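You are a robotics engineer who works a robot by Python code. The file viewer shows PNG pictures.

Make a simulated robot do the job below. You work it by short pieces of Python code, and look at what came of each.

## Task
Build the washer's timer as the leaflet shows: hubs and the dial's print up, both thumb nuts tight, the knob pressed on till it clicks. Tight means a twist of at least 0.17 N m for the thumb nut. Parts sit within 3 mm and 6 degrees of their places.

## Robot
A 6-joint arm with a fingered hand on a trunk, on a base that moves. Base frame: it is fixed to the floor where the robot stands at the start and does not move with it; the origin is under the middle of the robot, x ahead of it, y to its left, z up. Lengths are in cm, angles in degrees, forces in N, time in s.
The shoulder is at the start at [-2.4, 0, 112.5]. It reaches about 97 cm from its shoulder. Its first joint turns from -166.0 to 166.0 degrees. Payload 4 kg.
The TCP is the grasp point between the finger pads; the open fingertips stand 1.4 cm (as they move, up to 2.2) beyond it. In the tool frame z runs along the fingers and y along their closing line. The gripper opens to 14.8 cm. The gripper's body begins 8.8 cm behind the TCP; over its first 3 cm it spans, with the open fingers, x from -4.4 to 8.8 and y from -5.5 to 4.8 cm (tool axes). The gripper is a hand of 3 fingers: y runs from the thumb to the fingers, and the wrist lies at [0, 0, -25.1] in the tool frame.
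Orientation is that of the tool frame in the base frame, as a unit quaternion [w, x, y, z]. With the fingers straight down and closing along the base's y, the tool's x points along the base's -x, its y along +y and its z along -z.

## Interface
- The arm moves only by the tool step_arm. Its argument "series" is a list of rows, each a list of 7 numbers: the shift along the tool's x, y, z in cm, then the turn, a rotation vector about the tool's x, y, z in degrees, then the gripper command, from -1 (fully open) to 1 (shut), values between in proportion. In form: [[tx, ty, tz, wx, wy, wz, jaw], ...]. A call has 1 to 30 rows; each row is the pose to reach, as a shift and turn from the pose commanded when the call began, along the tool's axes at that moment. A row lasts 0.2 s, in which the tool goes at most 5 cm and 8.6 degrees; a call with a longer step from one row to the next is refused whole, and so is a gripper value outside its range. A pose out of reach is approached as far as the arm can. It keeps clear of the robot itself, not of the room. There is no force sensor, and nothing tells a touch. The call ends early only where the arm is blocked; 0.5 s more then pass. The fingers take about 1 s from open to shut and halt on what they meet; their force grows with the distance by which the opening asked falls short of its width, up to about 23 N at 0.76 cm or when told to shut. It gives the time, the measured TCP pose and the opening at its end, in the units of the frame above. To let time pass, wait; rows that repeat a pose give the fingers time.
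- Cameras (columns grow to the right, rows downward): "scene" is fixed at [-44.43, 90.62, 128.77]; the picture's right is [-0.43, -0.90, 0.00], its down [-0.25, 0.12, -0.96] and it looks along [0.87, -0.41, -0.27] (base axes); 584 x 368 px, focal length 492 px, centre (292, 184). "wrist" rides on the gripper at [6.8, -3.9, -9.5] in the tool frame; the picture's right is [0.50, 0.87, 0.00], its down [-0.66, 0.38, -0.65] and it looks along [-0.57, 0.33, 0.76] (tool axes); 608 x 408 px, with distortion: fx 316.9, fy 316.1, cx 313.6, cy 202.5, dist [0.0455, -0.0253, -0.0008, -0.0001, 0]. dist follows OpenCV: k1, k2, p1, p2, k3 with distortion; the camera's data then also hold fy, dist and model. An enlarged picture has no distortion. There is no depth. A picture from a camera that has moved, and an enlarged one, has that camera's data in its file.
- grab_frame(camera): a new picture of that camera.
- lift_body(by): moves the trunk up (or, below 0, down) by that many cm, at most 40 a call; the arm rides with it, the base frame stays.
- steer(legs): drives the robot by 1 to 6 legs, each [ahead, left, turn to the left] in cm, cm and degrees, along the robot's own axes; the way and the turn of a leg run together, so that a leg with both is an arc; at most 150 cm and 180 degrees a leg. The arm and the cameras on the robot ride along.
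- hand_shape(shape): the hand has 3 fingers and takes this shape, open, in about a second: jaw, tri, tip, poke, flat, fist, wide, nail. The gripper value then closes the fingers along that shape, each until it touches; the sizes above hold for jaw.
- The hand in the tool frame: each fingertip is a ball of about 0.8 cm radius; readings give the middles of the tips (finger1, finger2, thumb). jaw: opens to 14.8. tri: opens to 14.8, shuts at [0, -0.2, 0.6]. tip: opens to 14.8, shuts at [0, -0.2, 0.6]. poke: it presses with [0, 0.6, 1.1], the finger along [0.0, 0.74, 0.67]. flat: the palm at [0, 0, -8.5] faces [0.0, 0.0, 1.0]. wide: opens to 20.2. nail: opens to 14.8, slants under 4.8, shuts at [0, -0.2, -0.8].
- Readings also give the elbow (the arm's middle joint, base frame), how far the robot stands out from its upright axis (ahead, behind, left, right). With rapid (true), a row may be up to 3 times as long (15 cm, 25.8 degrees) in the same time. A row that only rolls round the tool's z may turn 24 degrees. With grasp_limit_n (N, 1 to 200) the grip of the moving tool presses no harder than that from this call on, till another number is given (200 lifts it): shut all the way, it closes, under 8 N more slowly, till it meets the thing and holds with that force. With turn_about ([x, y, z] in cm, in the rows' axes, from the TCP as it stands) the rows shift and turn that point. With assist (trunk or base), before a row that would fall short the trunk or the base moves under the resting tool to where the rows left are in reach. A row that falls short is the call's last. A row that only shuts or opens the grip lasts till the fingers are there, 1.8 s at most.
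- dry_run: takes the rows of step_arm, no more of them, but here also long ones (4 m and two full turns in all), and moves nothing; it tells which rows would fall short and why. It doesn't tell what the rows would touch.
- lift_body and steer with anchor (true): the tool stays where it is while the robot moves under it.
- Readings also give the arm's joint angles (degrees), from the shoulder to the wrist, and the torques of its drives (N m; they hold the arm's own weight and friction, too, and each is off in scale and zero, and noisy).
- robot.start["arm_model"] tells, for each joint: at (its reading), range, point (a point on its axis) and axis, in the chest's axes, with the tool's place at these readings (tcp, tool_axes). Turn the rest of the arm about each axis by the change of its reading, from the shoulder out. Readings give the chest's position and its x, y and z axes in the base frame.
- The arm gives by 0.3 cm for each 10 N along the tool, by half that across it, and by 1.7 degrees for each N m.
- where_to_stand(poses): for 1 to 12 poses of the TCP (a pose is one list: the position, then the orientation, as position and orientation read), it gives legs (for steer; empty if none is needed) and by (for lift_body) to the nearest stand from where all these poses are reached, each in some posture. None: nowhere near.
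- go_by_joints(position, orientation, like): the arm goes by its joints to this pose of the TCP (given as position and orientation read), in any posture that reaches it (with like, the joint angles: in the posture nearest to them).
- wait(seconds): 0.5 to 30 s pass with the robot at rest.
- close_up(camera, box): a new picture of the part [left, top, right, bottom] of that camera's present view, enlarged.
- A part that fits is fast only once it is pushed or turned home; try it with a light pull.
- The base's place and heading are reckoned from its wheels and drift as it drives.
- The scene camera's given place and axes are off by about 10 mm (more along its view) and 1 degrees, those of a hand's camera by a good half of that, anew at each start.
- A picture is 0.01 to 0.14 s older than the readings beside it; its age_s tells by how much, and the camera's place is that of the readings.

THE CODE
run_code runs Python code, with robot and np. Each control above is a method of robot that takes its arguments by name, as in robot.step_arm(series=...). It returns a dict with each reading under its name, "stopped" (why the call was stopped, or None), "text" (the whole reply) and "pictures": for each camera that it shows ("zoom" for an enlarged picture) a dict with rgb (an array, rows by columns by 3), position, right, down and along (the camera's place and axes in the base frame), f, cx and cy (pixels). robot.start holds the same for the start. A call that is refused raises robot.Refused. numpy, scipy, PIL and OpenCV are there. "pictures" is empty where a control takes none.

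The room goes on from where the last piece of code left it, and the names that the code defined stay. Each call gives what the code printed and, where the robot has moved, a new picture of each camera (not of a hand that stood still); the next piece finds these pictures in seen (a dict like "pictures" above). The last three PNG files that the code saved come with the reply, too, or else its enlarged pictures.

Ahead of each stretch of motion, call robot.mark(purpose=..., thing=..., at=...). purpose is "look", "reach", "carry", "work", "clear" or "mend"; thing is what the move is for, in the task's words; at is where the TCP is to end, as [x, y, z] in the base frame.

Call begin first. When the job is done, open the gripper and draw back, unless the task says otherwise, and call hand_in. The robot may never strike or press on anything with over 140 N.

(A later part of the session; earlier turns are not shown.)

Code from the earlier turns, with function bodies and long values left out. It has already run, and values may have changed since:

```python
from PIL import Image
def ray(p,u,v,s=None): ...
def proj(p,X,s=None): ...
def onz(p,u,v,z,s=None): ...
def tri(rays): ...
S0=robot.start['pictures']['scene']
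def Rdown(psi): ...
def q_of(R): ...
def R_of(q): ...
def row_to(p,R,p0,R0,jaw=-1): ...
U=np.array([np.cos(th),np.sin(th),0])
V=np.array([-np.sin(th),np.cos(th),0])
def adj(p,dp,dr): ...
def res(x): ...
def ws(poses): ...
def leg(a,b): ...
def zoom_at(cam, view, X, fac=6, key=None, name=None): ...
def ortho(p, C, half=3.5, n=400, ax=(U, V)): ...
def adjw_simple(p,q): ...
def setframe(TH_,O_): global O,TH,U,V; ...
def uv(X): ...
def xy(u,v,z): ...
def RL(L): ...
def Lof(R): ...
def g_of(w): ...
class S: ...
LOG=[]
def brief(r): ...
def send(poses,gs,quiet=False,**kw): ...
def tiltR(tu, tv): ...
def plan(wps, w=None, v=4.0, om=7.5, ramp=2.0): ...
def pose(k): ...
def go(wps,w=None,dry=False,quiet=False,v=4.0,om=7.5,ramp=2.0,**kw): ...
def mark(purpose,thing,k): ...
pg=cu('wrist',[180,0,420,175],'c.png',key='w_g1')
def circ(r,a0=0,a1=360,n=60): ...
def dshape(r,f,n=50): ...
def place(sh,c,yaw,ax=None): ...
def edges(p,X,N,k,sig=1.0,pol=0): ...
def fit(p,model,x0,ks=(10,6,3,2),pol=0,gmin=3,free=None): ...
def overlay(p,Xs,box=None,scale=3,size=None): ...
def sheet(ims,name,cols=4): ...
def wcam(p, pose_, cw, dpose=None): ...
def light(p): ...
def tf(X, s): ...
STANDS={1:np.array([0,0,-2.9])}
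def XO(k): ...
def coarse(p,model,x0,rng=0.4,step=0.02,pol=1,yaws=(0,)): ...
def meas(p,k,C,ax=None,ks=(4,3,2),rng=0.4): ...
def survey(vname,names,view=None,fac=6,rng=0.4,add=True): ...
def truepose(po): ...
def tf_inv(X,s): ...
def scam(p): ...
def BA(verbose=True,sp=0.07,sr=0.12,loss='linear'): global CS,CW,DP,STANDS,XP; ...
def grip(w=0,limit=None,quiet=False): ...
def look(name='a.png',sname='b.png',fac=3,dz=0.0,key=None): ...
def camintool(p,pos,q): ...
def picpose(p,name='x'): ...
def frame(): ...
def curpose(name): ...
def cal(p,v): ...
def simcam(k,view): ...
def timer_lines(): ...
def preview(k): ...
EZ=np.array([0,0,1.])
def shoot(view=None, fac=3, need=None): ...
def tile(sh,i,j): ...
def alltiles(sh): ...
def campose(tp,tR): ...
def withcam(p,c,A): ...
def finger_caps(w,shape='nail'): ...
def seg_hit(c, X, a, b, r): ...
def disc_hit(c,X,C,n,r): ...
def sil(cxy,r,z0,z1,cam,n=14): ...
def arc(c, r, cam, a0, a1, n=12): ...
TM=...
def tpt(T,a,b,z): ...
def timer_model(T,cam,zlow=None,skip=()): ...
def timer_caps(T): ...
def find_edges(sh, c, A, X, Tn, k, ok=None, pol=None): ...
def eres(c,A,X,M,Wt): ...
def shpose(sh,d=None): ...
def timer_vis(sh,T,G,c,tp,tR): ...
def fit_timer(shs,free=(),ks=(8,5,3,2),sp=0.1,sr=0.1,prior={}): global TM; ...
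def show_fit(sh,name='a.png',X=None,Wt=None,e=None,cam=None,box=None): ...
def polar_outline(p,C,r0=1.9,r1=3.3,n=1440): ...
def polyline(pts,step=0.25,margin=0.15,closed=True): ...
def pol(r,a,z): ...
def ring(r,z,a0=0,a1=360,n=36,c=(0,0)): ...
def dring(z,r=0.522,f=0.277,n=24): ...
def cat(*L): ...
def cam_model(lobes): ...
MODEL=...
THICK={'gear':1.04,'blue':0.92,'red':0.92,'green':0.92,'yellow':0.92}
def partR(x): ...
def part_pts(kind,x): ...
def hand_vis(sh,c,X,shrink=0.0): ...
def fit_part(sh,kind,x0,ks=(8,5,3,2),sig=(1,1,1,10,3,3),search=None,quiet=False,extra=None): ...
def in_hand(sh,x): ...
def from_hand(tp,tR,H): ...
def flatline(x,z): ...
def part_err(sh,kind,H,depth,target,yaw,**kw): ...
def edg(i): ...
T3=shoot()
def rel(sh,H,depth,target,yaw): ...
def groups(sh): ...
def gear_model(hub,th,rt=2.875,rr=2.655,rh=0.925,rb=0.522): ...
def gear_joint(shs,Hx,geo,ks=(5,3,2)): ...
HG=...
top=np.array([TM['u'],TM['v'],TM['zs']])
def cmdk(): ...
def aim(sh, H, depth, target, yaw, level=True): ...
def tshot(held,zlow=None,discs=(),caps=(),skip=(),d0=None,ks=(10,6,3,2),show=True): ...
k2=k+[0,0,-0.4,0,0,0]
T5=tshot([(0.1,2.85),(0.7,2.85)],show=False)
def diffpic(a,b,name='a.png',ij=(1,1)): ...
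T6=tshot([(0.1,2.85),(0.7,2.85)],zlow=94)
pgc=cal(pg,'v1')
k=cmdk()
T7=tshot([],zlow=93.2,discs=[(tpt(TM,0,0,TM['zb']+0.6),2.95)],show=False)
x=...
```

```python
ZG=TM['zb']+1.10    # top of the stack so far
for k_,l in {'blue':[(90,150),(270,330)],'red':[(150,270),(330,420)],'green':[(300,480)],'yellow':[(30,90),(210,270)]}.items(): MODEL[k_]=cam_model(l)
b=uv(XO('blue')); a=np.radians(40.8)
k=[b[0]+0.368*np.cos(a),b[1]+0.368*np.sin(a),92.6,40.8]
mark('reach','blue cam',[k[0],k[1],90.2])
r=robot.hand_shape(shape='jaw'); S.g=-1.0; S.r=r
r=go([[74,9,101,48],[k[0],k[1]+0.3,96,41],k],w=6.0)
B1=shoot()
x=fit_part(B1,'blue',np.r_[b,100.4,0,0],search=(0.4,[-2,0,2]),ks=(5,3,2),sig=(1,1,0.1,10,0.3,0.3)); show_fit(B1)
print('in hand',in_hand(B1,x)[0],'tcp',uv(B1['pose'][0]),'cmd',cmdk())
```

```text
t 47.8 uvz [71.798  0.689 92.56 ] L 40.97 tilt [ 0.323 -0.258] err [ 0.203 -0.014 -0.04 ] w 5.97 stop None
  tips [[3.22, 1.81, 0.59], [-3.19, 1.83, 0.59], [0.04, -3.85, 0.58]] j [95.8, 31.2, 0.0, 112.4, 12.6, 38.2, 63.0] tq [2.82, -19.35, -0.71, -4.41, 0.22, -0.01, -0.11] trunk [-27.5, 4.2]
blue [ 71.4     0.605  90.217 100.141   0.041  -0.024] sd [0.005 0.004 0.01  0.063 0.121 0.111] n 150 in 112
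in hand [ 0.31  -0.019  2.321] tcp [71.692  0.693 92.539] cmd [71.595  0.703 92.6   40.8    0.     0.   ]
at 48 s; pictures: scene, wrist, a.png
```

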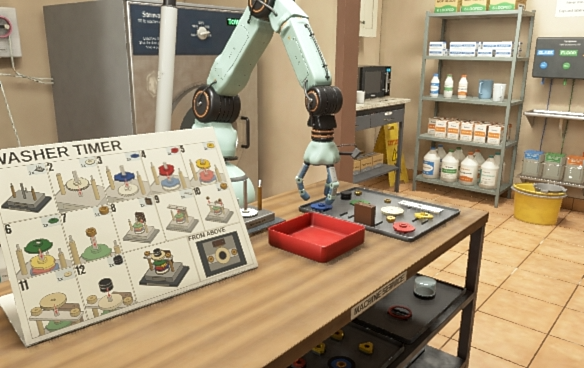

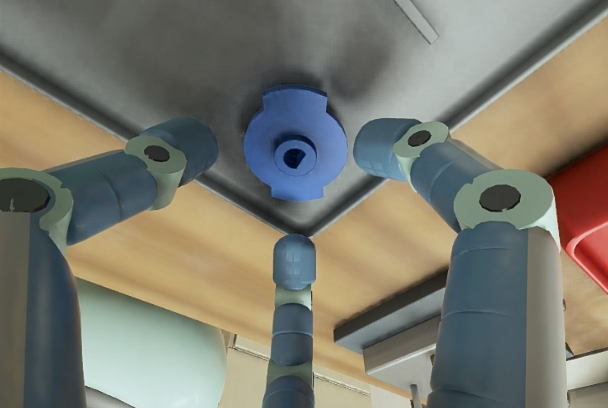

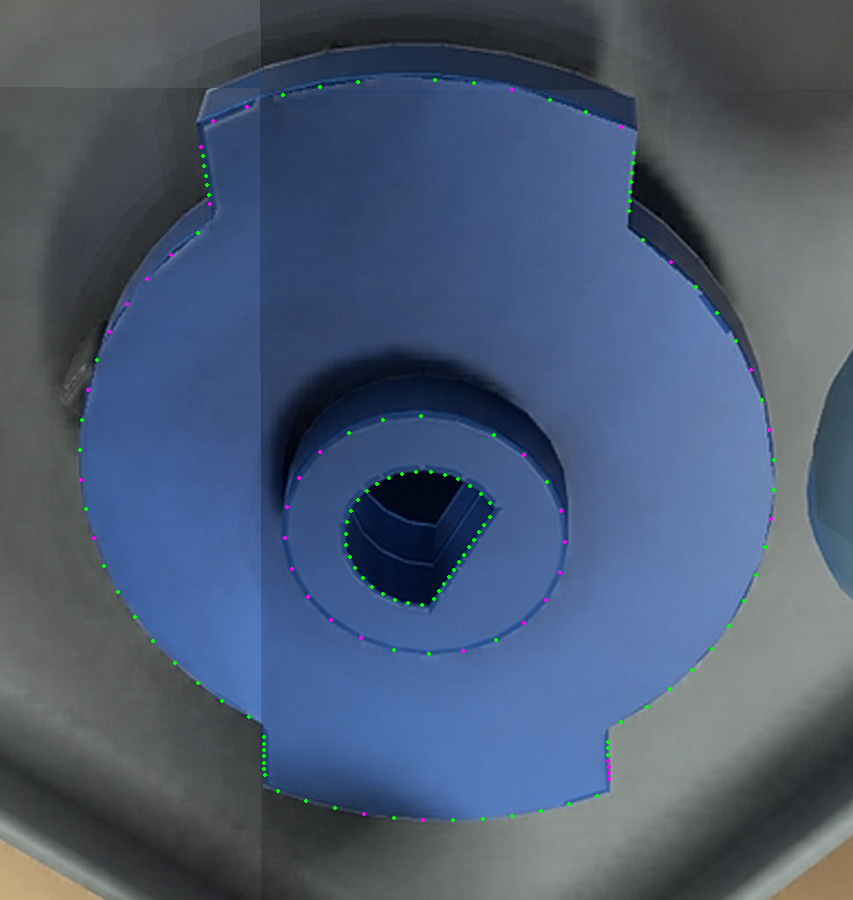

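```python
FC=np.array([-0.04,-0.08,0])   # middle of the three fingers in my tool frame
def k_for(sh,x,want):
    tp,tR=shpose(sh); d=in_hand(sh,x)[0]-np.array(want); k=cmdk(); k[:3]=uv(S.p+tR.apply(d)); return k
k=k_for(B1,x,FC+[0.319,-0.184,-0.10]); print(k)
r=go([k-[0,0,-1.2,0,0,0],k],v=1.2,ramp=1.5)
r=grip(0,limit=10)
B2=shoot(); tp,tR=shpose(B2)
x2=fit_part(B2,'blue',x,search=(0.3,[-2,0,2]),ks=(5,3,2),sig=(1,1,0.2,10,1,1)); show_fit(B2)
HB=in_hand(B2,x2); print('in hand',HB[0])
p=look('c.png','b.png',fac=2)
```

```text
[71.527  0.927 90.178 40.8    0.     0.   ]
t 49.0 uvz [71.609  0.783 90.21 ] L 40.97 tilt [ 0.209 -0.248] err [ 0.082 -0.144  0.032] w 5.98 stop None
  tips [[3.28, 1.86, 0.59], [-3.33, 1.97, 0.53], [0.04, -3.85, 0.58]] j [95.7, 33.9, 0.0, 112.8, 13.6, 35.2, 61.8] tq [2.57, -19.39, -0.74, -4.37, 0.15, 0.01, -0.15] trunk [-27.5, 4.2]
t 50.3 uvz [71.694  0.921 90.31 ] L 40.97 tilt [ 0.209 -0.248] err [ 0.167 -0.005  0.132] w 4.57 stop None
  tips [[2.61, 1.62, 0.47], [-2.61, 1.51, 0.48], [0.03, -2.9, 0.56]] j [95.7, 33.8, 0.0, 112.8, 13.6, 35.2, 61.8] tq [2.12, -18.91, -0.54, -4.11, 0.13, 0.08, -0.1] trunk [-27.5, 4.2]
blue [71.362  0.71  90.273 99.656  0.115  0.058] sd [0.005 0.004 0.009 0.044 0.116 0.118] n 123 in 97
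in hand [ 0.433 -0.139  0.055]
at 50 s; pictures: scene, wrist, a.png, c.png, b.png
```

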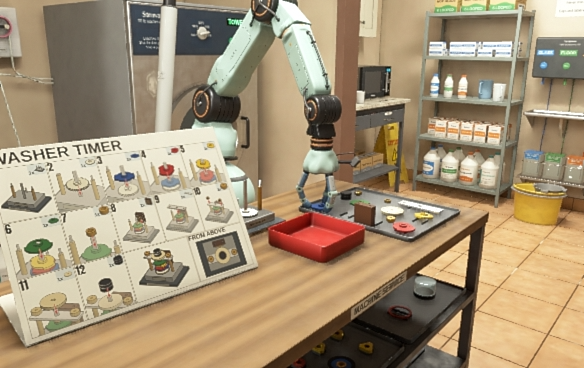

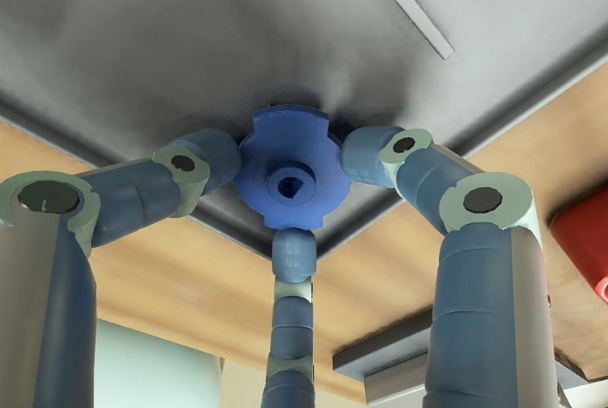

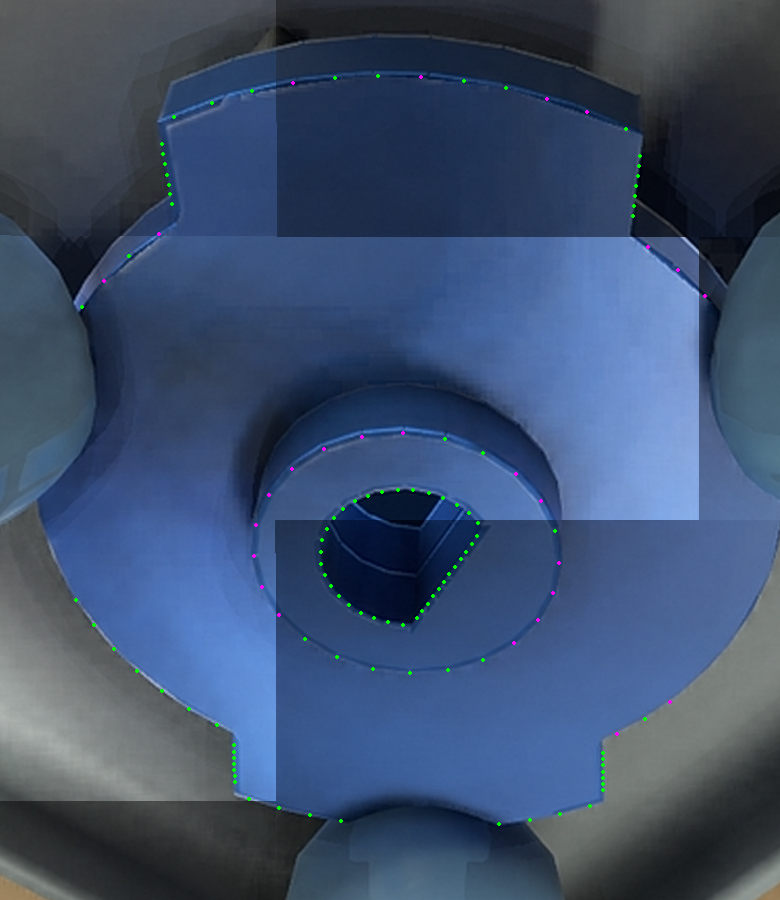

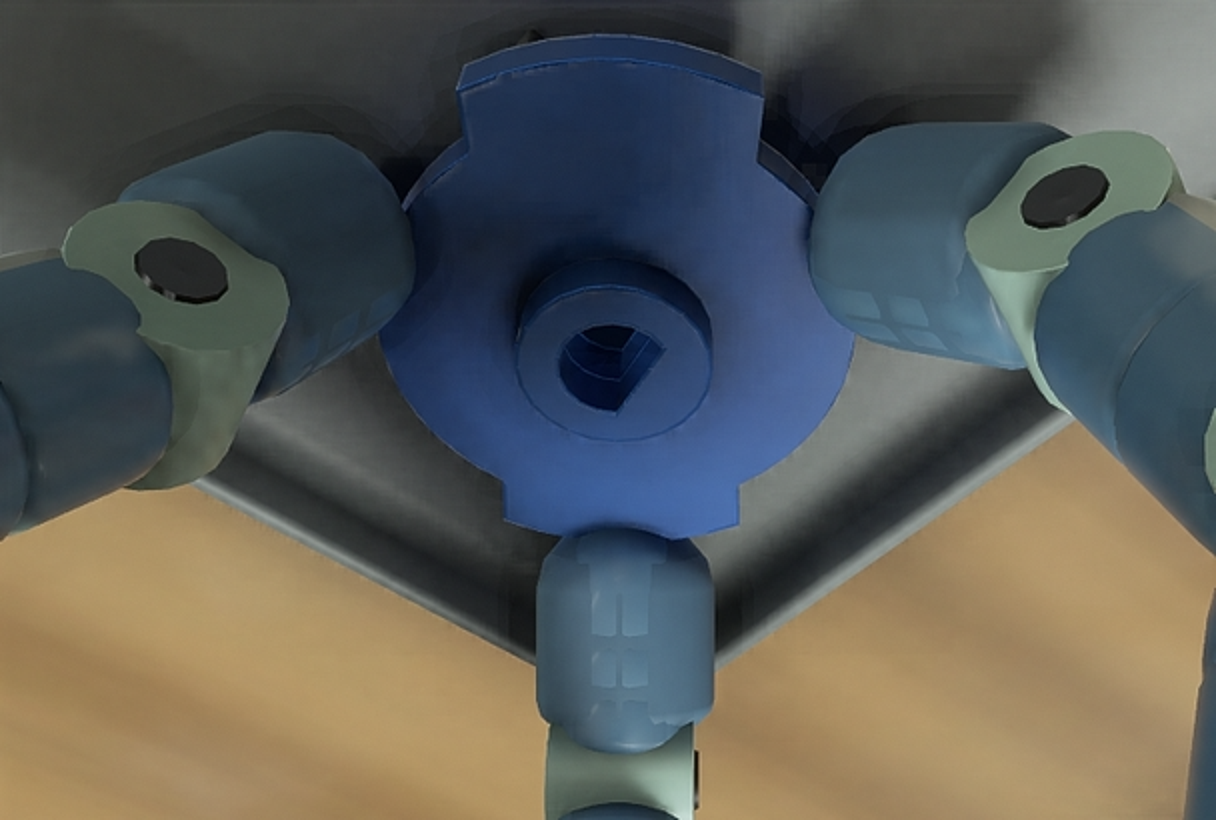

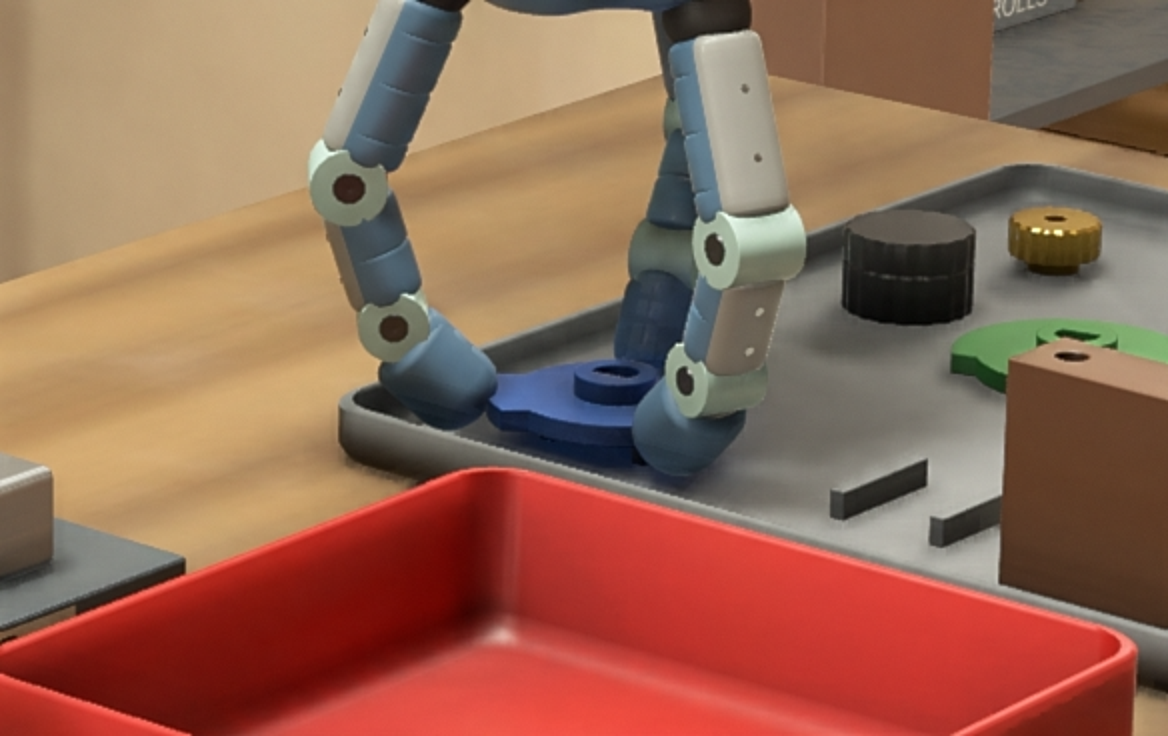

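```python
def finger_caps(w,shape='nail'):
    r=w/2+0.8
    if shape=='nail' and w<4.8: tip=np.array([r,-0.82]); j3=tip+[2.06,-0.45]
    else: tip=np.array([r,0.55]); j3=tip+[1.5,-1.55]
    b=np.array([3.9,-8.4]); l1,l2=4.75,3.45; d=j3-b; D=min(np.linalg.norm(d),l1+l2-1e-3); e=d/np.linalg.norm(d)
    a=(l1*l1-l2*l2+D*D)/(2*D); j2=b+a*e+np.sqrt(max(l1*l1-a*a,0))*np.array([e[1],-e[0]])
    out=[]
    for az in (30,150,270):
        c,s=np.cos(np.radians(az)),np.sin(np.radians(az)); f=lambda q:np.array([q[0]*c,q[0]*s,q[1]])+[-0.04,-0.08,0]
        out+=[(f(tip),f(j3),1.1),(f(j3),f(j2),1.2),(f(j2),f(b),1.3)]
    return out
def ideal(H,depth,target,yaw,Lnear):
    want=partR([0,0,0,yaw,0,0]); tR2=want*H[1].inv(); tp2=xy(*target)+EZ*depth-tR2.apply(H[0])
    z=tR2.apply(EZ); t=np.degrees(np.arcsin([z@U,z@V])); L=Lof(tiltR(*t).inv()*tR2)
    return np.r_[uv(tp2),Lnear+(L-Lnear+180)%360-180,t]
THICK.update(blue=0.94,red=0.94,green=0.94,yellow=0.94)
k=ideal(HB,0.94,top+[0,0,0.45],TM['phi'],120); print(k)
c=cmdk()
mark('carry','blue cam',[k[0],k[1],94.4])
wps=[c+[0,0,2.2,0,0,0],[72.6,6,99.5,65,0,0],[k[0]-0.8,k[1]-4,k[2]+1.9,k[3]-8,k[4],k[5]],k+[0,0,0.9,0,0,0],k]
r=go(wps,v=3.2,om=7)
def stack_discs(z): return [(tpt(TM,0,0,z-0.5),2.95)]
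def held_discs(H,z0=0.5,z1=0.95,r=2.95): return [(H[0][2]+z0,r+np.hypot(*H[0][:2])*0.6),(H[0][2]+z1,r+np.hypot(*H[0][:2])*0.6)]
B3=tshot(held_discs(HB),zlow=ZG+0.3,discs=stack_discs(ZG))
HB,e,ey,x=part_err(B3,'blue',HB,0.94,top,TM['phi'],ks=(6,4,3,2),sig=(1,1,0.2,10,1,1)); show_fit(B3,'b.png')
```

```text
[ 76.948  23.81  101.76  120.955   0.28    0.304]
t 53.7 uvz [ 77.059  23.691 101.95 ] L 120.94 tilt [0.253 0.038] err [ 0.111 -0.119  0.19 ] w 3.92 stop None
  tips [[2.23, 1.37, 0.51], [-2.15, 1.24, 0.48], [-0.01, -2.52, 0.51]] j [125.2, 28.9, 0.0, 102.8, 7.4, 53.0, -41.1] tq [1.2, -17.56, -0.66, -4.76, 0.12, 0.16, -0.11] trunk [-27.5, 4.2]
d [-0.102 -0.004  0.046  0.103  0.035  0.057] sd [0.008 0.004 0.016] med 0.15 n 128 in 107
blue [ 77.163  23.312 101.908 180.565  -0.645   0.726] sd [0.019 0.031 0.053 0.262 0.422 0.49 ] n 23 in 11
in hand [ 0.528 -0.136 -0.056] | foot-target [ 0.079 -0.08   0.655] yaw err 0.97 part lean [-0.645  0.726] | tcp-cmd [0.071 0.028 0.093] L-cmd -0.03 tool tilt [0.308 0.178]
at 54 s; pictures: scene, wrist, a.png, b.png
```

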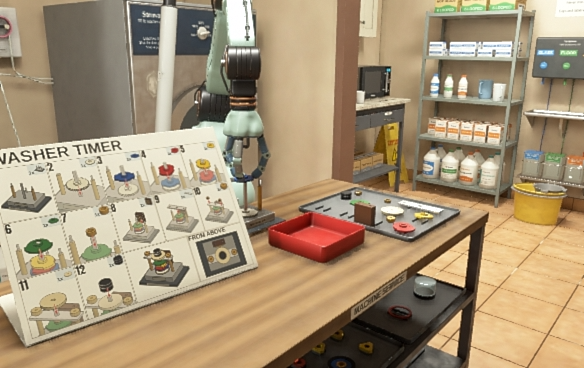

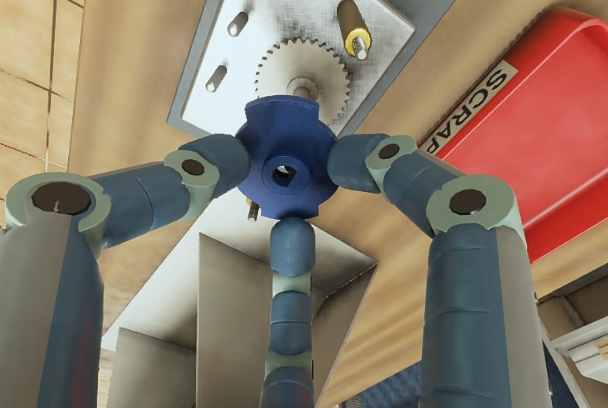

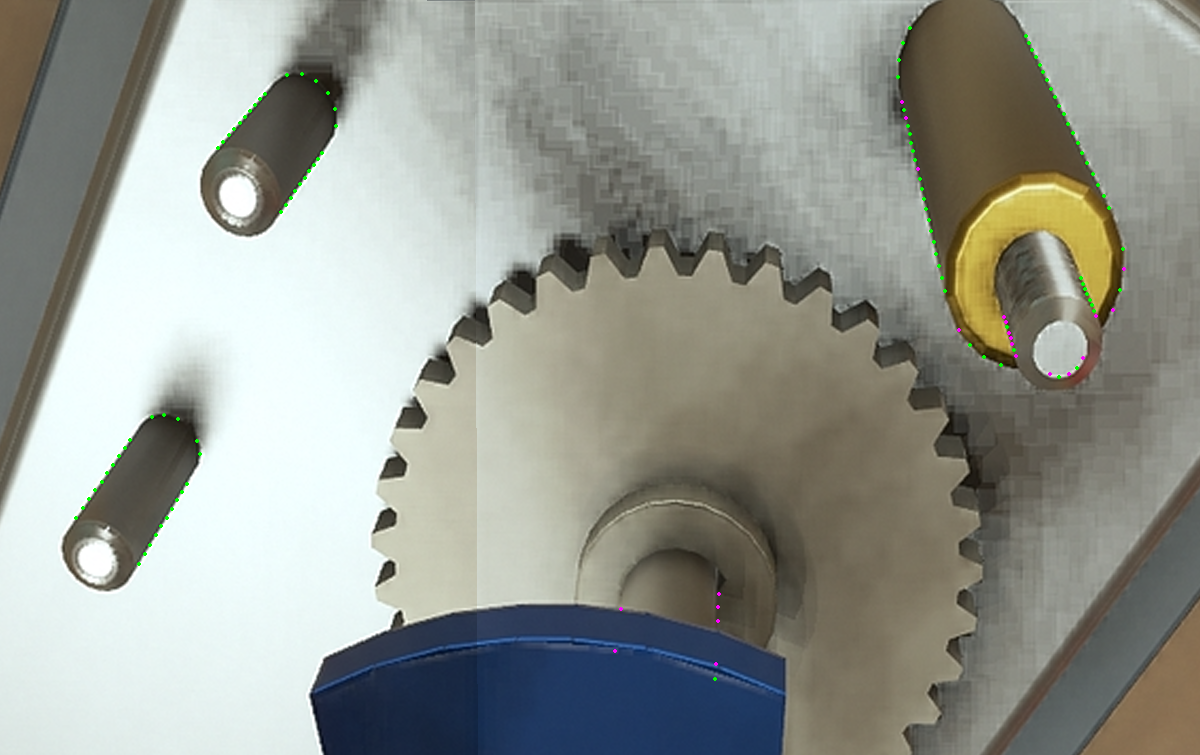

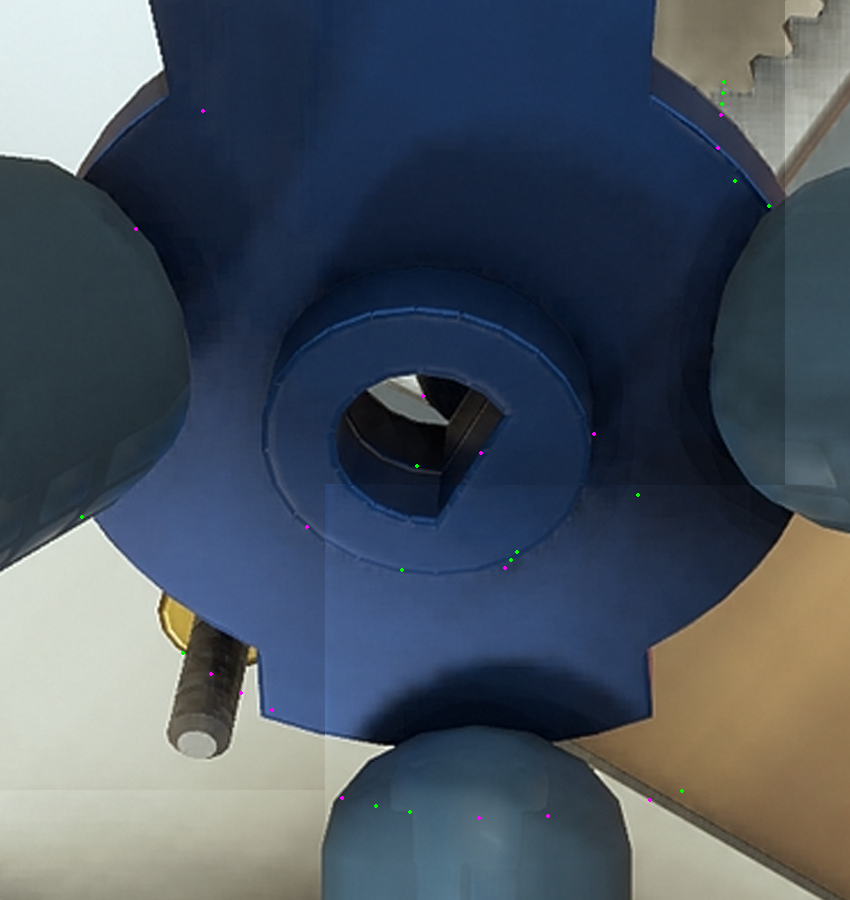

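```python
tp,tR=shpose(B3); H0=in_hand(B2,x2)
best=None
for dz in (0.3,0.5,0.7):
    x0=from_hand(tp,tR,(H0[0]+[0,0,dz],H0[1]))
    x=fit_part(B3,'blue',x0,search=(0.4,[-2,0,2]),ks=(10,6,4,3,2),sig=(1,1,0.5,10,3,3)); e_,W_,_=B3['out']; sc=((np.abs(e_)<0.6*W_)&(W_>0.3)).sum()
    if best is None or sc>best[0]: best=(sc,x)
HB=in_hand(B3,best[1])
HB,e,ey,x=part_err(B3,'blue',HB,0.94,top,TM['phi'],ks=(3,2),sig=(1,1,0.5,10,3,3)); show_fit(B3,'a.png')
B3b=shoot(); diffpic(B3,B3b,'b.png')
zoom_at('scene',scam(S0),tp,name='c.png');
```

```text
blue [ 77.453  23.433 101.239 181.199   0.068  -0.143] sd [0.003 0.006 0.01  0.051 0.136 0.132] n 123 in 85
blue [ 77.453  23.433 101.24  181.201   0.062  -0.136] sd [0.003 0.006 0.01  0.051 0.136 0.132] n 123 in 85
blue [ 77.453  23.434 101.238 181.202   0.082  -0.152] sd [0.003 0.006 0.01  0.051 0.134 0.128] n 124 in 89
blue [  77.453   23.437  101.236 -178.805    0.16    -0.106] sd [0.003 0.006 0.01  0.05  0.128 0.126] n 123 in 89
in hand [ 0.41  -0.424  0.618] | foot-target [ 0.355  0.058 -0.017] yaw err 1.60 part lean [ 0.16  -0.106] | tcp-cmd [0.071 0.028 0.093] L-cmd -0.03 tool tilt [0.308 0.178]
at 54 s; pictures: a.png, b.png, c.png
```

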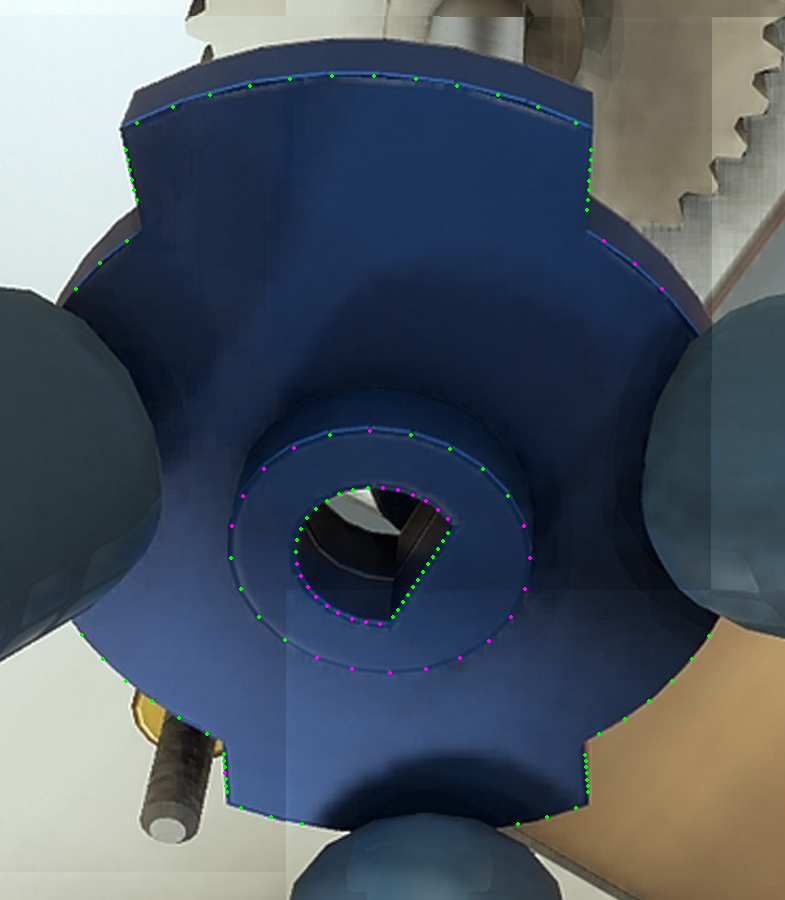

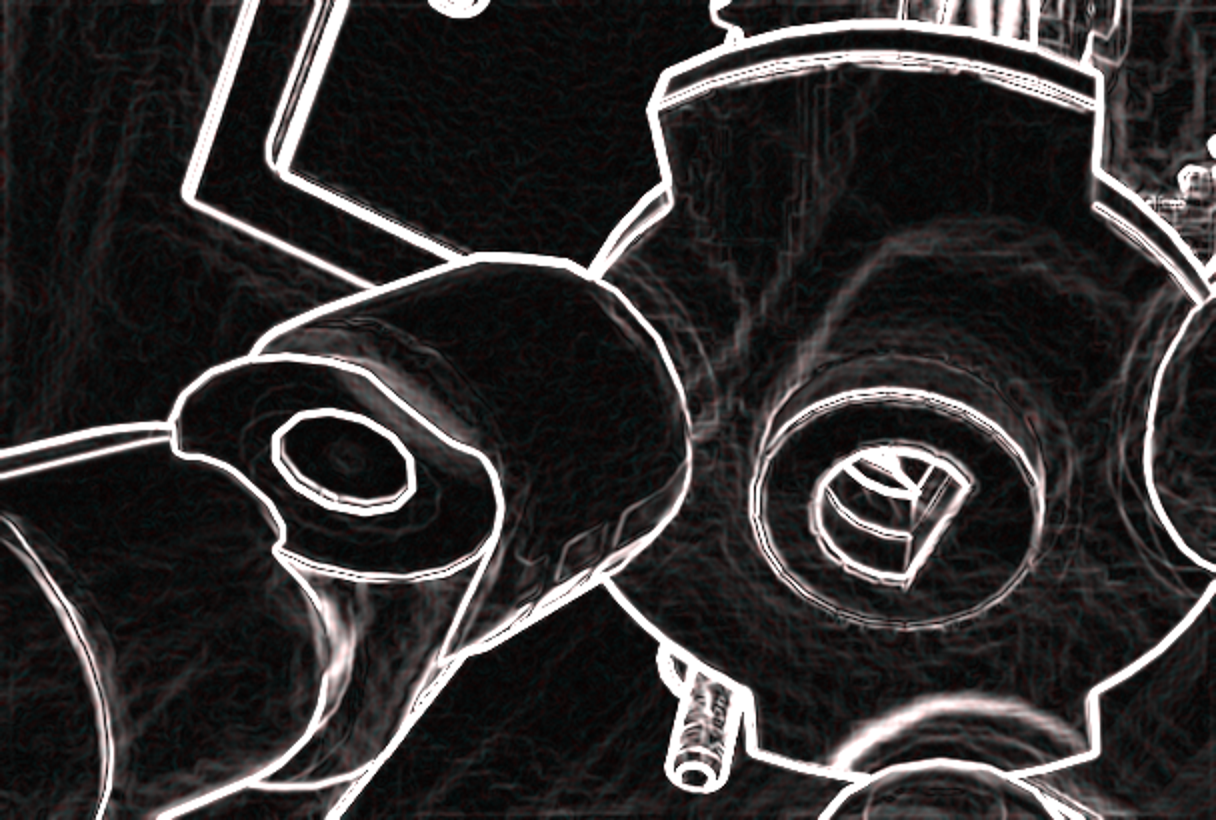

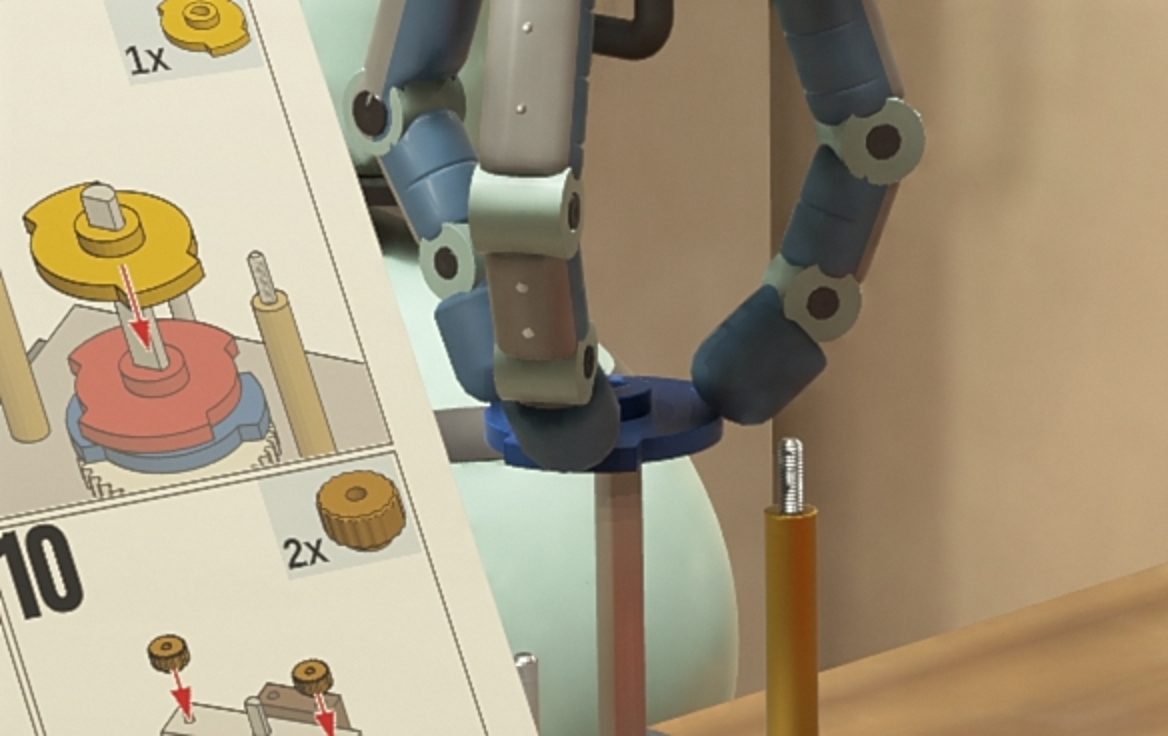

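```python
tp,tR=shpose(B3)
ps=scam(zoom_at('scene',scam(S0),tp)); 
tips_=tp+tR.apply(np.array(S.r['fingertips']))
Xs=[place(circ(0.8,n=40),c,0,(ps['right'],ps['down']))[0] for c in tips_]+[part_pts('blue',x)[0],place(circ(0.485,n=20),xy(*top),0)[0],place(circ(0.54,n=20),tpt(TM,0,-4.76,TM['zp']),0)[0]]
overlay(ps,Xs,box=[200,110,440,270],scale=5).save('a.png')
c,A=campose(tp,tR); pw=withcam(zoom_at('wrist',withcam(B3['view'],c,A),tp+tR.apply([0,0,0.8]),fac=2),c,A)
Xs=[place(circ(0.8,n=40),c_,0,(pw['right'],pw['down']))[0] for c_ in tips_]+[place(dshape(0.485,0.241,n=30),xy(*top),179.6)[0]]
overlay(pw,Xs,box=[0,0,608,408],scale=2).save('b.png')
for l in LOG[-4:]: print(l[2]['time_s'],l[2]['joint torques'],l[2]['gripper_width'])
```

```text
47.8 [2.82, -19.35, -0.71, -4.41, 0.22, -0.01, -0.11] 5.97
49.0 [2.57, -19.39, -0.74, -4.37, 0.15, 0.01, -0.15] 5.98
50.3 [2.12, -18.91, -0.54, -4.11, 0.13, 0.08, -0.1] 4.57
53.7 [1.2, -17.56, -0.66, -4.76, 0.12, 0.16, -0.11] 3.92
at 54 s; pictures: a.png, b.png
```

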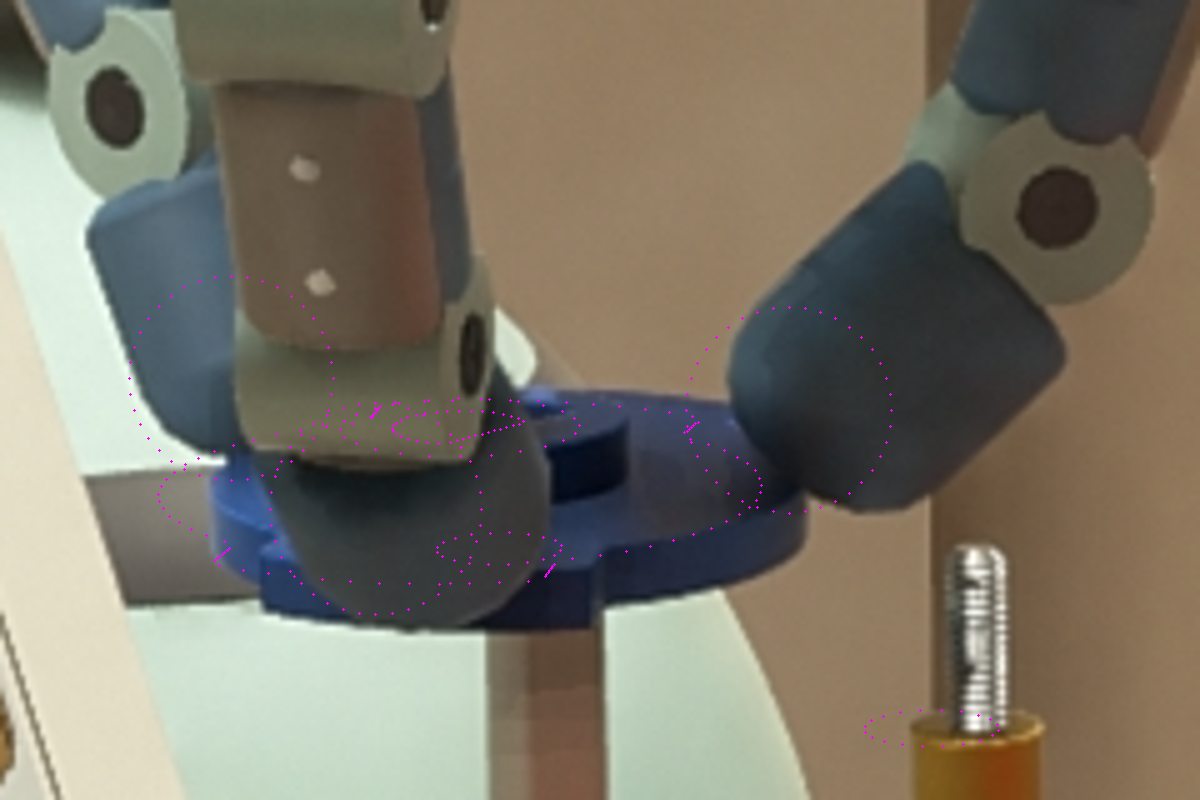

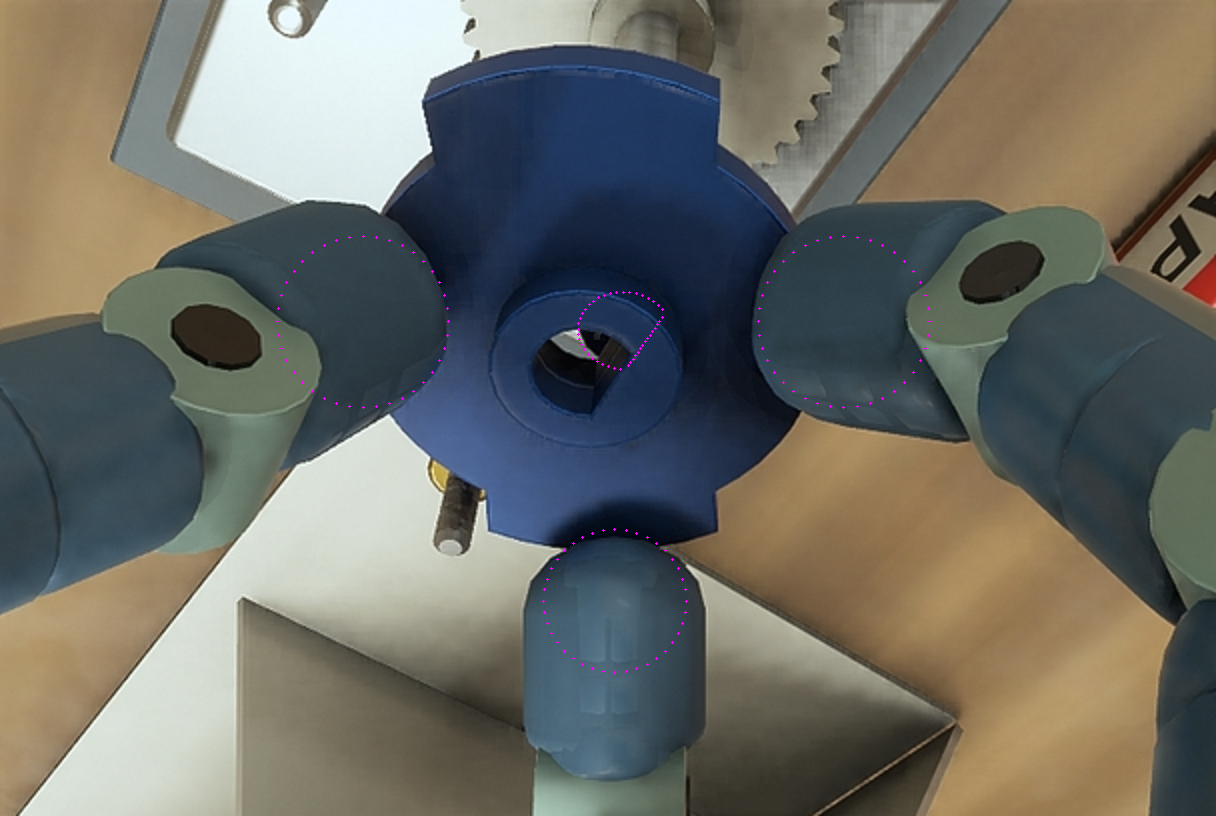

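```python
k=aim(B3,HB,0.94,top+[0,0,-0.0],TM['phi'],level=False); print(cmdk(),k)
r=go([k],v=0.2,om=1.0,ramp=1)
def held_discs(H,z0=0.5,z1=0.95,r=2.95): return [(H[0][2]+z0,r+np.hypot(*H[0][:2])*0.8),(H[0][2]+z1,r+np.hypot(*H[0][:2])*0.8)]
B4=tshot(held_discs(HB,r=2.6),zlow=ZG+0.3,discs=stack_discs(ZG),skip=('shaft',))
HB,e,ey,x=part_err(B4,'blue',HB,0.94,top,TM['phi'],search=(0.2,[-1,0,1]),ks=(6,4,3,2),sig=(1,1,0.5,10,3,3)); show_fit(B4,'b.png')
```

```text
[ 76.948  23.81  101.76  120.955   0.28    0.304] [ 76.604  23.764 101.777 119.359   0.286   0.291]
t 54.8 uvz [ 76.831  23.821 101.82 ] L 119.54 tilt [0.314 0.353] err [0.226 0.057 0.043] w 3.88 stop None
  tips [[2.23, 1.37, 0.51], [-2.15, 1.24, 0.48], [-0.04, -2.64, 0.51]] j [124.9, 29.4, 0.0, 102.2, 7.4, 53.2, -39.4] tq [2.1, -18.09, -0.94, -5.83, 0.12, 0.19, -0.11] trunk [-27.5, 4.2]
d [ 0.108  0.01  -0.065  0.036  0.066  0.016] sd [0.007 0.004 0.01 ] med 0.12 n 124 in 107
blue [ 77.049  23.421 101.153 179.925   0.107  -0.13 ] sd [0.003 0.006 0.01  0.05  0.126 0.122] n 122 in 88
in hand [ 0.41  -0.425  0.621] | foot-target [-0.048  0.044 -0.1  ] yaw err 0.33 part lean [ 0.107 -0.13 ] | tcp-cmd [ 0.018  0.069 -0.004] L-cmd 0.26 tool tilt [0.357 0.184]
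at 55 s; pictures: scene, wrist, a.png, b.png
```

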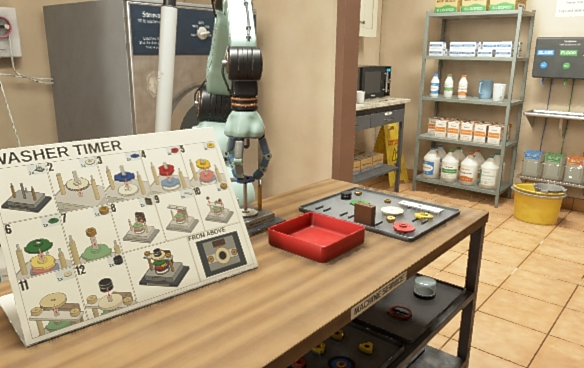

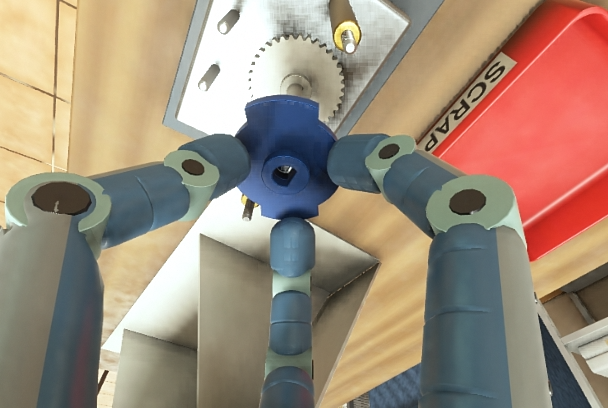

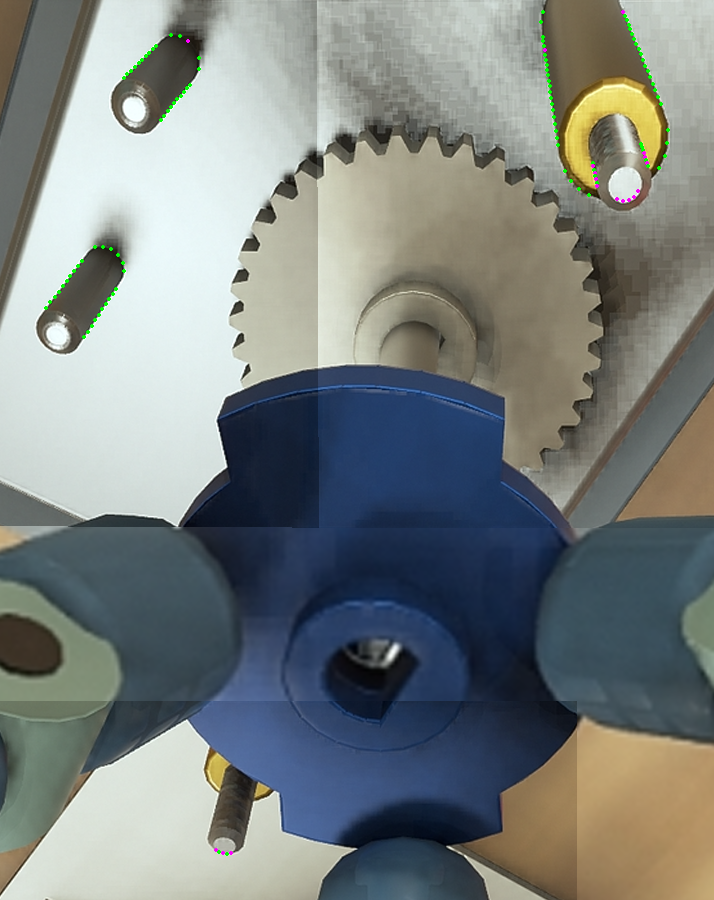

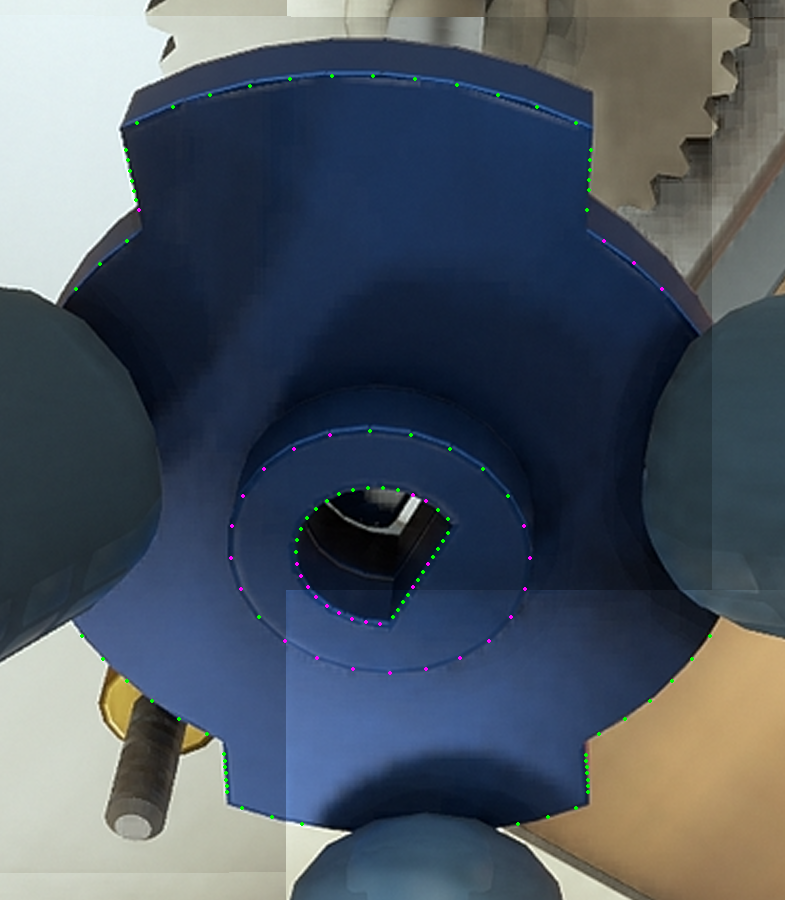

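```python
k=cmdk()+[0.04,-0.04,-0.05,-0.3,0,0]
r=go([k,k+[0,0,-0.45,0,0,0]],v=0.2,ramp=1)
B5=tshot(held_discs(HB,r=2.6),zlow=ZG+0.3,discs=stack_discs(ZG),skip=('shaft',),show=False)
HB,e,ey,x=part_err(B5,'blue',HB,0.94,top,TM['phi'],search=(0.2,[-1,0,1]),ks=(6,4,3,2),sig=(1,1,0.5,10,3,3)); show_fit(B5,'b.png')
```

```text
t 55.8 uvz [ 76.823  23.717 101.37 ] L 119.13 tilt [0.284 0.193] err [ 0.179 -0.007  0.093] w 3.88 stop None
  tips [[2.23, 1.37, 0.51], [-2.15, 1.24, 0.48], [-0.04, -2.64, 0.51]] j [124.8, 29.7, 0.0, 102.5, 7.5, 52.5, -38.9] tq [1.87, -18.27, -0.63, -5.58, 0.16, 0.02, -0.1] trunk [-27.5, 4.2]
d [-0.088  0.05  -0.022  0.115 -0.03   0.1  ] sd [0.005 0.004 0.009] med 0.15 n 133 in 113
blue [ 77.067  23.369 100.682 179.332   0.142  -0.208] sd [0.003 0.006 0.01  0.05  0.129 0.121] n 123 in 86
in hand [ 0.407 -0.434  0.623] | foot-target [-0.03  -0.008 -0.571] yaw err -0.27 part lean [ 0.142 -0.208] | tcp-cmd [-0.009  0.057  0.027] L-cmd 0.09 tool tilt [0.322 0.203]
at 56 s; pictures: scene, wrist, b.png
```

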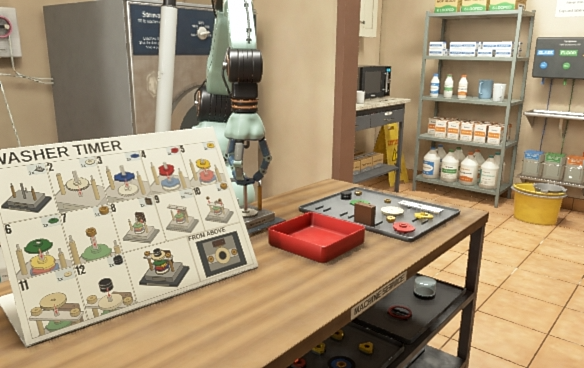

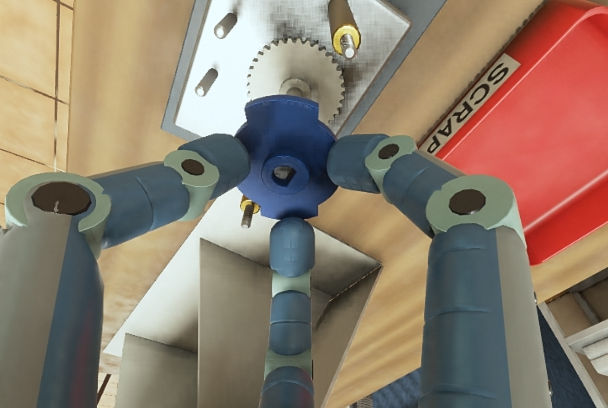

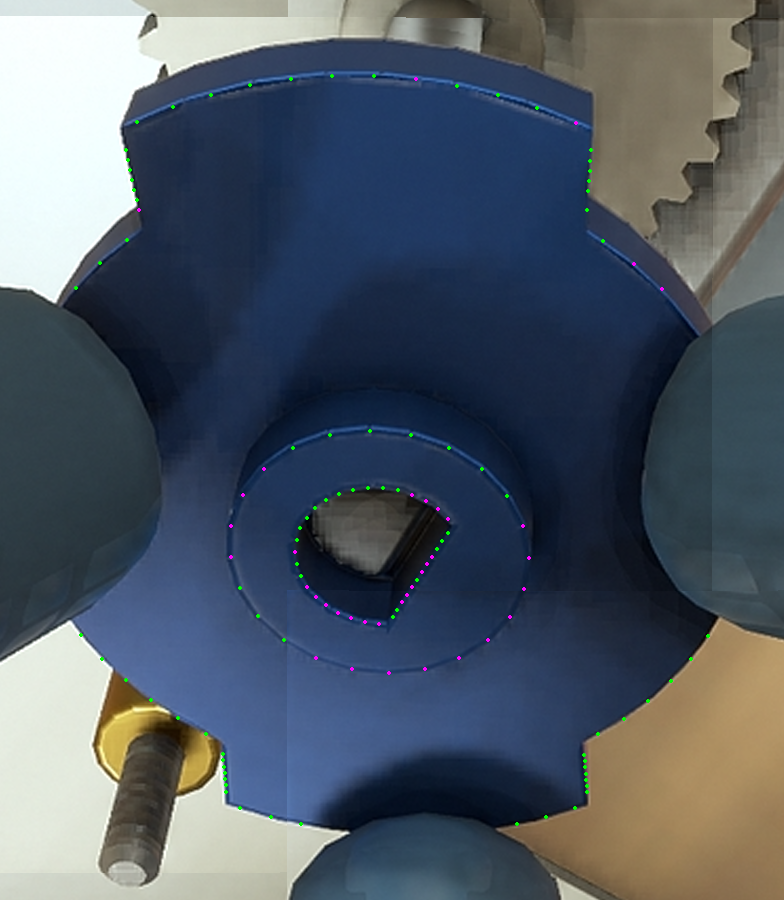

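```python
k=cmdk()+[0.01,0,-(TM['zs']+e[2]-ZG)+0.12,0,0,0]
mark('carry','blue cam',k)
r=go([k],v=0.9,ramp=2)
p=look('b.png',None,fac=2)
mark('clear','blue cam',[k[0],k[1],103])
r=grip(4.9)
r=go([k+[0,0,5,0,0,0],[k[0],k[1],102.8,k[3],0,0]],v=3.0)
def check_stack(kind,z):
    sh=tshot([],zlow=z+0.4,discs=stack_discs(z),show=False)
    x=fit_part(sh,kind,[TM['u'],TM['v'],z,179.6,0,0],search=(0.1,[-4,-2,0,2,4]),ks=(4,3,2),extra=lambda c,X:~seg_hit(c,X,tpt(TM,0,0,z+0.1),tpt(TM,0,0,TM['zs']),0.6)); show_fit(sh)
    print('offset',x[:3]-[TM['u'],TM['v'],TM['zb']]); return x
x=check_stack('blue',ZG+0.94)
```

```text
t 58.3 uvz [76.845 23.719 94.53 ] L 119.13 tilt [0.284 0.193] err [ 0.191 -0.004 -0.001] w 3.84 stop None
  tips [[2.14, 1.27, 0.48], [-2.15, 1.24, 0.48], [-0.04, -2.48, 0.51]] j [124.0, 35.7, 0.0, 105.8, 8.8, 43.3, -40.0] tq [2.1, -19.34, -1.06, -4.6, 0.2, 0.06, -0.15] trunk [-27.5, 4.2]
t 59.2 uvz [76.845 23.719 94.52 ] L 119.13 tilt [0.284 0.193] err [ 0.191 -0.004 -0.011] w 4.96 stop None
  tips [[2.84, 1.62, 0.62], [-2.89, 1.52, 0.6], [-0.06, -3.33, 0.65]] j [124.0, 35.7, 0.0, 105.8, 8.8, 43.2, -40.0] tq [2.21, -19.61, -0.98, -4.84, 0.11, 0.1, -0.11] trunk [-27.5, 4.2]
t 60.6 uvz [ 76.818  23.815 102.81 ] L 119.13 tilt [0.284 0.193] err [0.163 0.092 0.01 ] w 4.93 stop None
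  tips [[2.84, 1.62, 0.62], [-2.89, 1.52, 0.6], [-0.06, -3.33, 0.65]] j [125.0, 28.5, 0.0, 101.7, 7.3, 54.6, -38.8] tq [1.95, -17.54, -0.58, -6.19, 0.12, 0.18, -0.1] trunk [-27.5, 4.2]
d [-0.079  0.03  -0.055  0.063 -0.097  0.137] sd [0.004 0.004 0.006] med 0.24 n 272 in 214
blue [ 77.123  23.387  93.837 178.954   0.921   0.253] sd [0.005 0.008 0.023 0.085 0.289 0.288] n 110 in 69
offset [0.028 0.007 2.061]
at 61 s; pictures: scene, wrist, b.png, a.png
```

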